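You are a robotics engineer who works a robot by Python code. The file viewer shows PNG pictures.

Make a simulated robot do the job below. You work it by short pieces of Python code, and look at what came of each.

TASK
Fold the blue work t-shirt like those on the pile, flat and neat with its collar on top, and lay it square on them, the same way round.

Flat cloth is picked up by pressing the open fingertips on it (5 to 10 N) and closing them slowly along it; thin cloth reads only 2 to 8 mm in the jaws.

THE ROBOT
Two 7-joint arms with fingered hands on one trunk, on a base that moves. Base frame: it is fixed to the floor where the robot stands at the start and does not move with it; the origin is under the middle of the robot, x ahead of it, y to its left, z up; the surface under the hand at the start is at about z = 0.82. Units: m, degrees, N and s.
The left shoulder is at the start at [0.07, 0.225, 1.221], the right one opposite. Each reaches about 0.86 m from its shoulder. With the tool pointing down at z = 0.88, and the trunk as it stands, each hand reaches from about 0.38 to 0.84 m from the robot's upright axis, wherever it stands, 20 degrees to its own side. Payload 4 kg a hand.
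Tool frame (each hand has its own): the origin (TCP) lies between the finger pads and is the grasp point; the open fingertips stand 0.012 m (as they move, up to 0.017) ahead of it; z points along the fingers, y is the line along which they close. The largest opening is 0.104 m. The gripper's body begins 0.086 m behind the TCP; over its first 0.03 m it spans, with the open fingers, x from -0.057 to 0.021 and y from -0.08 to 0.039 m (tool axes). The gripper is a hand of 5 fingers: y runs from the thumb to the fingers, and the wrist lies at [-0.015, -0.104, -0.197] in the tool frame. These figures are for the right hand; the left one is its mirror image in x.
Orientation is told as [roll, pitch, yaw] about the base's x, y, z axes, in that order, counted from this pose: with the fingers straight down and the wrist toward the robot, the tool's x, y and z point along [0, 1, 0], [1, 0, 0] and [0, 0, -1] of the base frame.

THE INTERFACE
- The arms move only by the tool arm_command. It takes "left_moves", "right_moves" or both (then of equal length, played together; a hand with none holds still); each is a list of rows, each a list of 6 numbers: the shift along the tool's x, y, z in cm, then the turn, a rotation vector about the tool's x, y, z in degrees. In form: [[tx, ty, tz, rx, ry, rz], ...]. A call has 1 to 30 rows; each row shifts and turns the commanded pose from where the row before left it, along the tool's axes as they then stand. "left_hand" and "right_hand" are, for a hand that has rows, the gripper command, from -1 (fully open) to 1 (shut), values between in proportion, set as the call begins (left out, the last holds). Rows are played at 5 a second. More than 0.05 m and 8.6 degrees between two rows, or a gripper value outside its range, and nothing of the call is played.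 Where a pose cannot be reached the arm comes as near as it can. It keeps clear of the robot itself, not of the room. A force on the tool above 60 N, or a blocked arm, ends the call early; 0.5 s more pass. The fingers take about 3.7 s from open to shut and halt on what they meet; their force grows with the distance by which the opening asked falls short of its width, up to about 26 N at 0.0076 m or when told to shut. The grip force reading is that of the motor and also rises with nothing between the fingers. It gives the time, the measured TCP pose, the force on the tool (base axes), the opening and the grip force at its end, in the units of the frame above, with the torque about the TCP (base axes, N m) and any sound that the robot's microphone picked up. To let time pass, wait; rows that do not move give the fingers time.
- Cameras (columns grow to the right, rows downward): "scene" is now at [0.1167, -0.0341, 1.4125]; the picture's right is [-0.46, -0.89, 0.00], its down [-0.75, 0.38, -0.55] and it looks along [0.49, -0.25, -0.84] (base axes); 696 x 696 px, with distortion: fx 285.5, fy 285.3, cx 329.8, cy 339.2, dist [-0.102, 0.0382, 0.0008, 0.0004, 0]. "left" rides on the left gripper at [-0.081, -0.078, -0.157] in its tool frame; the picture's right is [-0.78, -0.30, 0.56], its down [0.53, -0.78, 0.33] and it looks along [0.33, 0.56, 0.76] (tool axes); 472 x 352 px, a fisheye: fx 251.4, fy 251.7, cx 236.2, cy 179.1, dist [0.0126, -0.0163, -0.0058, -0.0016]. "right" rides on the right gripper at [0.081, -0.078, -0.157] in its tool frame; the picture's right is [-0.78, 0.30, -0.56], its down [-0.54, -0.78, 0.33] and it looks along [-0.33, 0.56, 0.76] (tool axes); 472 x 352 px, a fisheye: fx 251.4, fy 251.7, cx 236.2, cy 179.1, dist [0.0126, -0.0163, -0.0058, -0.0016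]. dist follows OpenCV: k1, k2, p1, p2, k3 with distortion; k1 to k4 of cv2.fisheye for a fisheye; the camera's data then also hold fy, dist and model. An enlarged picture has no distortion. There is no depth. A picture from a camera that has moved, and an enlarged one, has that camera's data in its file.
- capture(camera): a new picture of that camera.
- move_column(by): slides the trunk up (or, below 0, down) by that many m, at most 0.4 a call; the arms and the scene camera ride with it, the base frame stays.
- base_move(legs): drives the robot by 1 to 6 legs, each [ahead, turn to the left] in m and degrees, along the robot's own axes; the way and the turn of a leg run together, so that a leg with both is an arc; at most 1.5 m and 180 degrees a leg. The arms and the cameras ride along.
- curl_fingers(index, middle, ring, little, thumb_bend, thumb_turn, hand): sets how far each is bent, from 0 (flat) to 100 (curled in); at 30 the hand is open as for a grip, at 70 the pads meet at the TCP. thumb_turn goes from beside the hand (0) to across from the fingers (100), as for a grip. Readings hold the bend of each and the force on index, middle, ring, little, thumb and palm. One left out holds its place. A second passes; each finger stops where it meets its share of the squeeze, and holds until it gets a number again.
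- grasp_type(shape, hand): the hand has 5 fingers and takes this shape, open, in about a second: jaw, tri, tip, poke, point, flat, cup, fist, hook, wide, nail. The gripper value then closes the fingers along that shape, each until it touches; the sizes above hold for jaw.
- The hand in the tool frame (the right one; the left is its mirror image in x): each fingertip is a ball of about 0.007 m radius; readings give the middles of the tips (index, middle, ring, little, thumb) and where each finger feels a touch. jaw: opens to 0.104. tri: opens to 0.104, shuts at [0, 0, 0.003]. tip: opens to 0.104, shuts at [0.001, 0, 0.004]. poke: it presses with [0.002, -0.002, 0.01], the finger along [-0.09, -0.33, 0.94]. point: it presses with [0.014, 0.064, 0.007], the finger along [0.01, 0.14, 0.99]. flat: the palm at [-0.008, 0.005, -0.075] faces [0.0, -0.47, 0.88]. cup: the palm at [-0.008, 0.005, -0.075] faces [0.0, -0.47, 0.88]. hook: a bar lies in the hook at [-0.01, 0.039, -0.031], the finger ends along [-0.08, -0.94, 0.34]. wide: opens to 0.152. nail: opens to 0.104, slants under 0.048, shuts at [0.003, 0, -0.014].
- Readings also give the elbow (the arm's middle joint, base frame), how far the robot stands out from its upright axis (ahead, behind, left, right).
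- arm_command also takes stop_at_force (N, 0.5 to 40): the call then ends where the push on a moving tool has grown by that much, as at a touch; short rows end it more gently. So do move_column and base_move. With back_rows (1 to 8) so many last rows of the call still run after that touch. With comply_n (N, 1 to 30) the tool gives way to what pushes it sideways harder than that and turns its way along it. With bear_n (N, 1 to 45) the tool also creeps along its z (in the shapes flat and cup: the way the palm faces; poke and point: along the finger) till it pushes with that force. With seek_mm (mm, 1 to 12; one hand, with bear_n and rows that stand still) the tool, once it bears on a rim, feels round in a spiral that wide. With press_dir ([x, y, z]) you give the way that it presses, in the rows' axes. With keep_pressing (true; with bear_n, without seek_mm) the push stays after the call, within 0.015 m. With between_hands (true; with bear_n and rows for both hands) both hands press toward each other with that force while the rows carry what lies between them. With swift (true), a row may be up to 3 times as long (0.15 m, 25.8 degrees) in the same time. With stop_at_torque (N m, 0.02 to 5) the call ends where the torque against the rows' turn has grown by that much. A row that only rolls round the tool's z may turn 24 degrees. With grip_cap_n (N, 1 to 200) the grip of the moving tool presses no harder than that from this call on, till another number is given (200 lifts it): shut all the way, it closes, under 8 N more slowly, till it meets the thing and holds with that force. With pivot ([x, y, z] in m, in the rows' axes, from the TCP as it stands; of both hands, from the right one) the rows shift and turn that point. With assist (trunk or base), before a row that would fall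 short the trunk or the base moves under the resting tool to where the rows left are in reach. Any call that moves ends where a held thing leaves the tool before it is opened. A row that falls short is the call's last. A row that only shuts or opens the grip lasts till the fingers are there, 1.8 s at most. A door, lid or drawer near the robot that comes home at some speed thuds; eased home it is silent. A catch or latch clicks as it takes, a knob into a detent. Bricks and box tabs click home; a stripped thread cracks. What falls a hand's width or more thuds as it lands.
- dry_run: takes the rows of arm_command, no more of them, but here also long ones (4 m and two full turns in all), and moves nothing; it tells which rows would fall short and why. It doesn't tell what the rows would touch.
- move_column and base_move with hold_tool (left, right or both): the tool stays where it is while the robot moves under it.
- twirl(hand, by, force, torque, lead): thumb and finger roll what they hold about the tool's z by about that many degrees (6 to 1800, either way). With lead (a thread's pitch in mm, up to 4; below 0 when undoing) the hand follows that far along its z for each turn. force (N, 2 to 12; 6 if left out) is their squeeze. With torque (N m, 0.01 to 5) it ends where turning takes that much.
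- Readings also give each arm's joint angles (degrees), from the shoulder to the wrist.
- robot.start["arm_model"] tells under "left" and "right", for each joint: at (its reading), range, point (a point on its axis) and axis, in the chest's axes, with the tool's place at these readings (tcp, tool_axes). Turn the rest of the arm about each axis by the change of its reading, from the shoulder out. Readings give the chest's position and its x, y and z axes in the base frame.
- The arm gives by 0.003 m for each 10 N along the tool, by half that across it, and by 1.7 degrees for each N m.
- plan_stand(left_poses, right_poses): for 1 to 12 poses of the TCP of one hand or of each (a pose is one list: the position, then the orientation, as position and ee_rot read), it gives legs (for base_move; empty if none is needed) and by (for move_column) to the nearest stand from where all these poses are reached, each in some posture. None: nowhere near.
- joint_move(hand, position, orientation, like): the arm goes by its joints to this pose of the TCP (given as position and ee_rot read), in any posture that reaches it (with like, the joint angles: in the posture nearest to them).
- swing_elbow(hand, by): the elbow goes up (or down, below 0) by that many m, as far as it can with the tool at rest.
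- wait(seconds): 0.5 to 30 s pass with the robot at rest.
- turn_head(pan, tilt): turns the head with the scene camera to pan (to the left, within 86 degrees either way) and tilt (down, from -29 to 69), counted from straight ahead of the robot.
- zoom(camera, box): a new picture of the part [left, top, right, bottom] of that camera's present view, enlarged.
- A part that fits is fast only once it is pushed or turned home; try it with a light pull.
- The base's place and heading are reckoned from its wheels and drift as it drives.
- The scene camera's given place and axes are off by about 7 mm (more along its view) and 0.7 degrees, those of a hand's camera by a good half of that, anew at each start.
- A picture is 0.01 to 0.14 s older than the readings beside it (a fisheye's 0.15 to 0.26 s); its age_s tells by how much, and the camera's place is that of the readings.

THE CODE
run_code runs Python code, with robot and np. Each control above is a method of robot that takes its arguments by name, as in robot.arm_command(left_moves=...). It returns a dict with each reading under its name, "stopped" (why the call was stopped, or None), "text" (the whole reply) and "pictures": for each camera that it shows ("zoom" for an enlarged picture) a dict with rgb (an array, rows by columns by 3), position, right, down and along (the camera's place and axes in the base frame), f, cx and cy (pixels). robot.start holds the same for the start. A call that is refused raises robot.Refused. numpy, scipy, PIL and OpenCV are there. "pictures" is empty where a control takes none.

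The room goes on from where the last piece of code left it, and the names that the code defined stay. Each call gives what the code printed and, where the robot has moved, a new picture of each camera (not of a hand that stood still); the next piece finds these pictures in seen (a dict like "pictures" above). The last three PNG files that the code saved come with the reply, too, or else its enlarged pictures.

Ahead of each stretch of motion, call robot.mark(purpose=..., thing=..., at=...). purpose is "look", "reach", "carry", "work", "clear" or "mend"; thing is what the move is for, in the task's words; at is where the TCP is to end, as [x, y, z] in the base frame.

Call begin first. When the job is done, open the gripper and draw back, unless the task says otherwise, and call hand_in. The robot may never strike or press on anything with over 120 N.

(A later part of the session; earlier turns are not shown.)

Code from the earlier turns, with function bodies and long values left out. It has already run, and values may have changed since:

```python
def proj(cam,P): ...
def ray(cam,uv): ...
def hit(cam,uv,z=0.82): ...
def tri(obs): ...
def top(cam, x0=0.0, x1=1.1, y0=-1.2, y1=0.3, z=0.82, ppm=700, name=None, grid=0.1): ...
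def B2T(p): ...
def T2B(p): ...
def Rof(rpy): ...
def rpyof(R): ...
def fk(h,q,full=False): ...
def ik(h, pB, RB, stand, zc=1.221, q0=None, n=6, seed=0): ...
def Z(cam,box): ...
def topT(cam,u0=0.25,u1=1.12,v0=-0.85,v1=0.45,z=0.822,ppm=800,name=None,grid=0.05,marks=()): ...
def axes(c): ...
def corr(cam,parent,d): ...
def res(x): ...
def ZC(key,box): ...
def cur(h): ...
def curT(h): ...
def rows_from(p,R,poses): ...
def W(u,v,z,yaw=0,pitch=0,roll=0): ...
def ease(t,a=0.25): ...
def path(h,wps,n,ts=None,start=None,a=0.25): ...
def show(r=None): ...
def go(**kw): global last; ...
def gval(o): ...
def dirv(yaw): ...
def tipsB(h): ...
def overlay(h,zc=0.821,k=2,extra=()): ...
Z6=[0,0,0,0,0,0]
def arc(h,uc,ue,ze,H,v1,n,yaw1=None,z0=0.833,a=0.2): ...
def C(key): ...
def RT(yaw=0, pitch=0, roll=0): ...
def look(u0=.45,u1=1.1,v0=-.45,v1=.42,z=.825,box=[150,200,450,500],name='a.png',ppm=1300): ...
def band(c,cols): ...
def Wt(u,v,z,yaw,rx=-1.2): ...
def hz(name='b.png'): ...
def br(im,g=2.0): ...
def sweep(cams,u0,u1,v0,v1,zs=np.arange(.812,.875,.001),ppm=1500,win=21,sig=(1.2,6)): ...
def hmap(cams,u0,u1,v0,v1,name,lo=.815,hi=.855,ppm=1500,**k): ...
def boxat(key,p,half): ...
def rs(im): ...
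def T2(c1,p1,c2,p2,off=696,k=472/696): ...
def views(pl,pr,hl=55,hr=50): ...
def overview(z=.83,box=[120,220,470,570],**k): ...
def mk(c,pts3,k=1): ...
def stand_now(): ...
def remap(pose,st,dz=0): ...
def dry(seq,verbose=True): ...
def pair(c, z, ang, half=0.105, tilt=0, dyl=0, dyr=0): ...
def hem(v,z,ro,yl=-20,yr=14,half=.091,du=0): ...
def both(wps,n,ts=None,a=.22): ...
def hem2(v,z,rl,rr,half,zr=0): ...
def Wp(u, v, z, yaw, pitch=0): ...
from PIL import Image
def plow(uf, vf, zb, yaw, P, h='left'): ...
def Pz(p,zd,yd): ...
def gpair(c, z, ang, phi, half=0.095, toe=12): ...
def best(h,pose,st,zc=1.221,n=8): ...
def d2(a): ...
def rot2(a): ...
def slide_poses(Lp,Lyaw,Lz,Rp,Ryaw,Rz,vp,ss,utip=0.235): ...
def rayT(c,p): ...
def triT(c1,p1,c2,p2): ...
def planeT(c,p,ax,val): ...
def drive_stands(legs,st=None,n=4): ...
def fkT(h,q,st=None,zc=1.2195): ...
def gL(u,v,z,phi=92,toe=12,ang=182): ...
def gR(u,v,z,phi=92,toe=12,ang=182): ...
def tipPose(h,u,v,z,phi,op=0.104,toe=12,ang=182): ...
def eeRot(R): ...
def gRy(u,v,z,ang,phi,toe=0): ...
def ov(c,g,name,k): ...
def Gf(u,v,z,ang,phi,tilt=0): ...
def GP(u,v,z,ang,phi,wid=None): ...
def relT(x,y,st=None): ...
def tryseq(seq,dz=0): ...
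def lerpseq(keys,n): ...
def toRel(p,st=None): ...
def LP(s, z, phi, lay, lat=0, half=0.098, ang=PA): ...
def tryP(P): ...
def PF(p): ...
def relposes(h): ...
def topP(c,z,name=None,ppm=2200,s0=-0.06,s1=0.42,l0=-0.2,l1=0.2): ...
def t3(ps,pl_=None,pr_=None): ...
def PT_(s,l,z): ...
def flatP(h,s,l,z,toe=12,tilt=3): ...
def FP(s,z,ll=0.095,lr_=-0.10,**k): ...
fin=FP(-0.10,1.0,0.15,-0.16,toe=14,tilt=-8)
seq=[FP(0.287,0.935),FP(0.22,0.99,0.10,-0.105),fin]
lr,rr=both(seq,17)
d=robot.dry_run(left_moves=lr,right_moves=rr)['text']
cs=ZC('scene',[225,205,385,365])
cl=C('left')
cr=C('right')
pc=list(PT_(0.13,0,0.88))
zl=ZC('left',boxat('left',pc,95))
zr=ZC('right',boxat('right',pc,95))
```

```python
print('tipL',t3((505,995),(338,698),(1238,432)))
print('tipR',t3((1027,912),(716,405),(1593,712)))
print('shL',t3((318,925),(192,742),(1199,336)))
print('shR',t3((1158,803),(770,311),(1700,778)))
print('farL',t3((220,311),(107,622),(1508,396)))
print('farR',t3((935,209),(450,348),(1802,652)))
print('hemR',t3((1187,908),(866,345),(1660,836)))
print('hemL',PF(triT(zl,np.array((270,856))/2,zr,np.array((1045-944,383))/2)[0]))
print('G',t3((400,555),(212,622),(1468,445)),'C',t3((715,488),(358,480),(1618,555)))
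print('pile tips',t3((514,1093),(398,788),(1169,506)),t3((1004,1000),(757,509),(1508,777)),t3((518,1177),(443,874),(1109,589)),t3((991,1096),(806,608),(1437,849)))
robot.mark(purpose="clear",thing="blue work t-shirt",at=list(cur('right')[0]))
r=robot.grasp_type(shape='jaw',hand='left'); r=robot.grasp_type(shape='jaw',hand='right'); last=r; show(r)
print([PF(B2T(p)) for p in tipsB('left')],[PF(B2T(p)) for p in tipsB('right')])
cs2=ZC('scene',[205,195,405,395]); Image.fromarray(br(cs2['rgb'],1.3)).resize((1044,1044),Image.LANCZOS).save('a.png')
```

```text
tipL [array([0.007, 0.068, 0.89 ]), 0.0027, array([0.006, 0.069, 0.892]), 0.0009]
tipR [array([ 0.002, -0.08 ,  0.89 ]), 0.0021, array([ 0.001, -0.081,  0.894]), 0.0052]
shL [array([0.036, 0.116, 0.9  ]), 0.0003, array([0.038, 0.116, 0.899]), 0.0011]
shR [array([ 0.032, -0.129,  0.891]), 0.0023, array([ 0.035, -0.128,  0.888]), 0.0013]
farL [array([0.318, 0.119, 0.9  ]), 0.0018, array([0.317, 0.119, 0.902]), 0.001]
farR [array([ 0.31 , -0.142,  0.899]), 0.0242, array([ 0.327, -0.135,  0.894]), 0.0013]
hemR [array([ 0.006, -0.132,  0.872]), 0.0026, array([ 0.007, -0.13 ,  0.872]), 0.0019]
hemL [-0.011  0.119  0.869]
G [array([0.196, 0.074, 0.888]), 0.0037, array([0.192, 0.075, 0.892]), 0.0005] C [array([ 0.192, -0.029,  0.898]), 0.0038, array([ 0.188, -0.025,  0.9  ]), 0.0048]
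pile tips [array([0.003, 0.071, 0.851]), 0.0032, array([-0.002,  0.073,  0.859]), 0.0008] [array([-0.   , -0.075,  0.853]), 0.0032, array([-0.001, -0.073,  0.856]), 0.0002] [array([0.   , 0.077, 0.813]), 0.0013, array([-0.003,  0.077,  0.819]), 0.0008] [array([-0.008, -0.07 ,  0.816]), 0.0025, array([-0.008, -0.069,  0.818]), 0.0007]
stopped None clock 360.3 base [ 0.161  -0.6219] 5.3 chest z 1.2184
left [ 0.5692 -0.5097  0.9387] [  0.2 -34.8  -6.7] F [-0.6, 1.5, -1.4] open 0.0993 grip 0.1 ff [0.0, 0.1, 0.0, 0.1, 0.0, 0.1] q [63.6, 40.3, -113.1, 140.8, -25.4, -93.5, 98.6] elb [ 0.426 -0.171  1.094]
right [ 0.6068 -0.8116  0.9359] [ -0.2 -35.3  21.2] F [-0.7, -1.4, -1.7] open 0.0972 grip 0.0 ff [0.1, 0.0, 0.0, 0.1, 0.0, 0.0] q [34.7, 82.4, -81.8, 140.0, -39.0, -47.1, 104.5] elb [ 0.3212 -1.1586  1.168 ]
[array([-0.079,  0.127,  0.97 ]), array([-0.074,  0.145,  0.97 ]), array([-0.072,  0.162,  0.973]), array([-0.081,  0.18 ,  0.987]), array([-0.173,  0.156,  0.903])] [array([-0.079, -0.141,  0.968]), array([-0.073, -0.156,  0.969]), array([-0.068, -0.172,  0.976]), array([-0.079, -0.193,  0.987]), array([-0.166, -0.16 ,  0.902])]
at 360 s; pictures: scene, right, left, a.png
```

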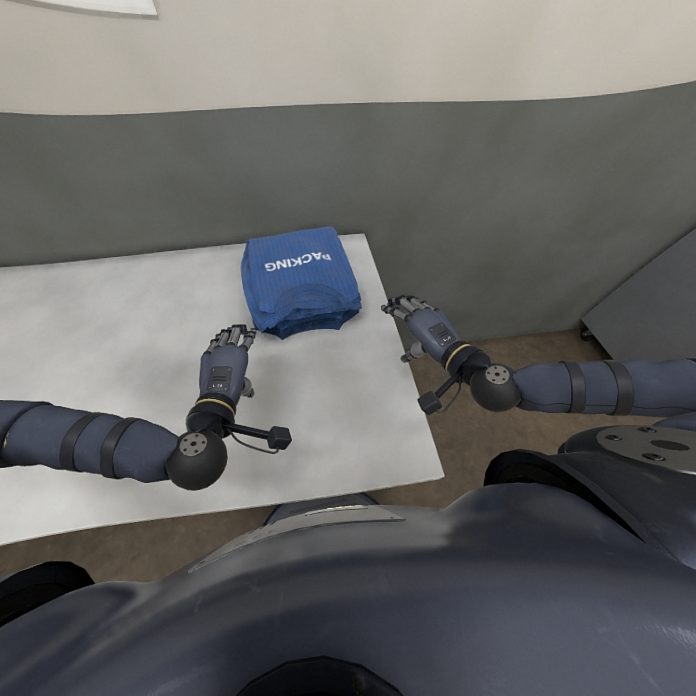

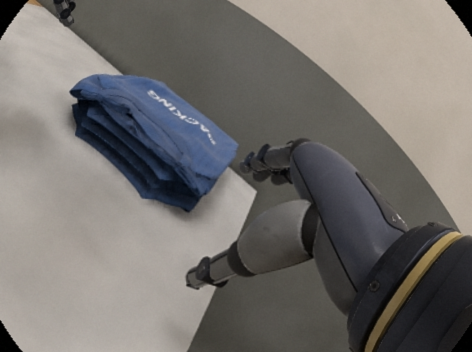

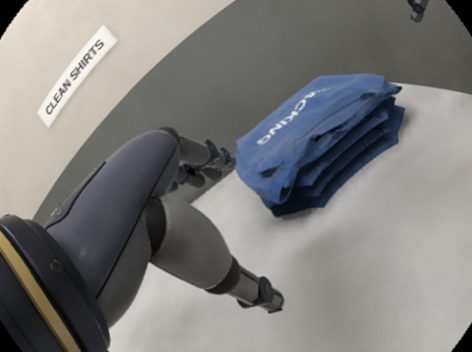

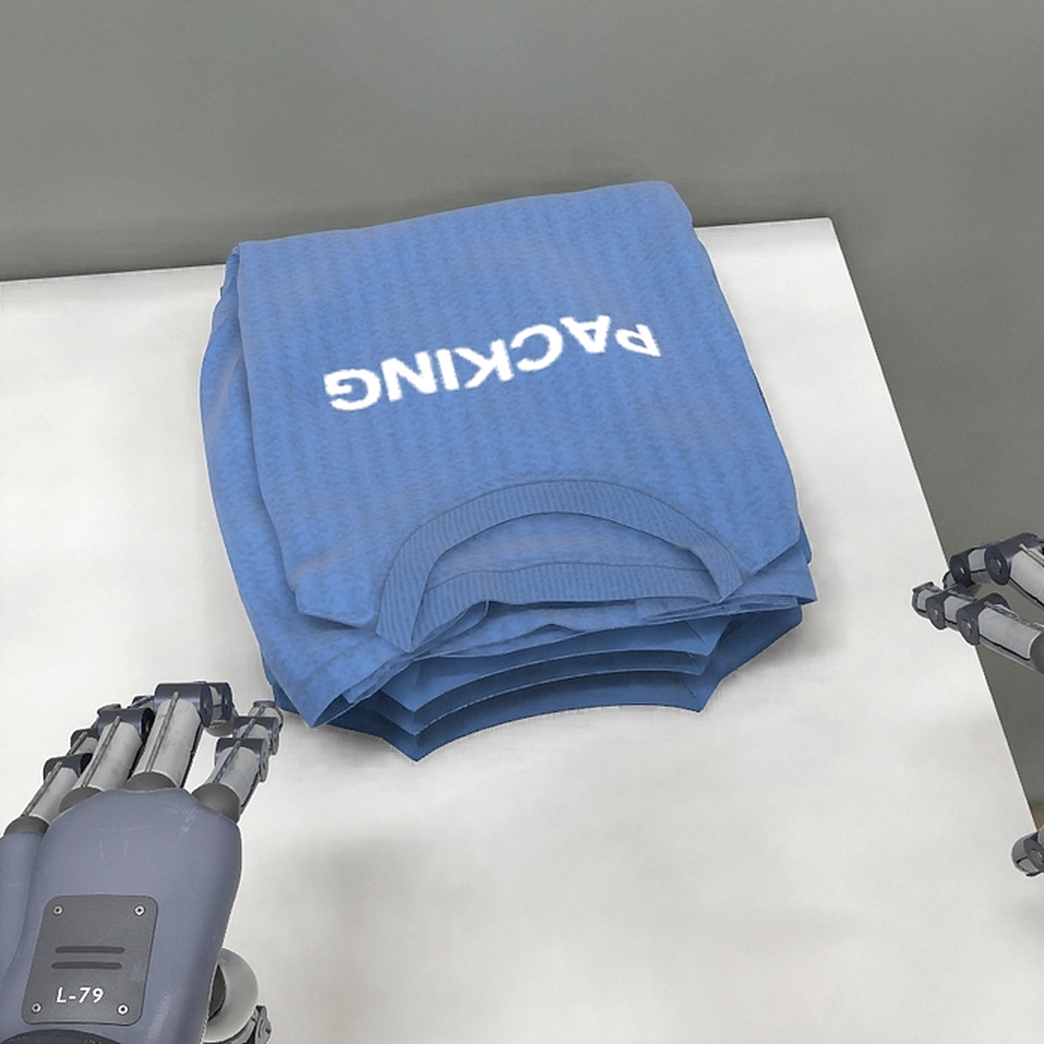

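Request:
hand_in()

```text
Handed in.
```

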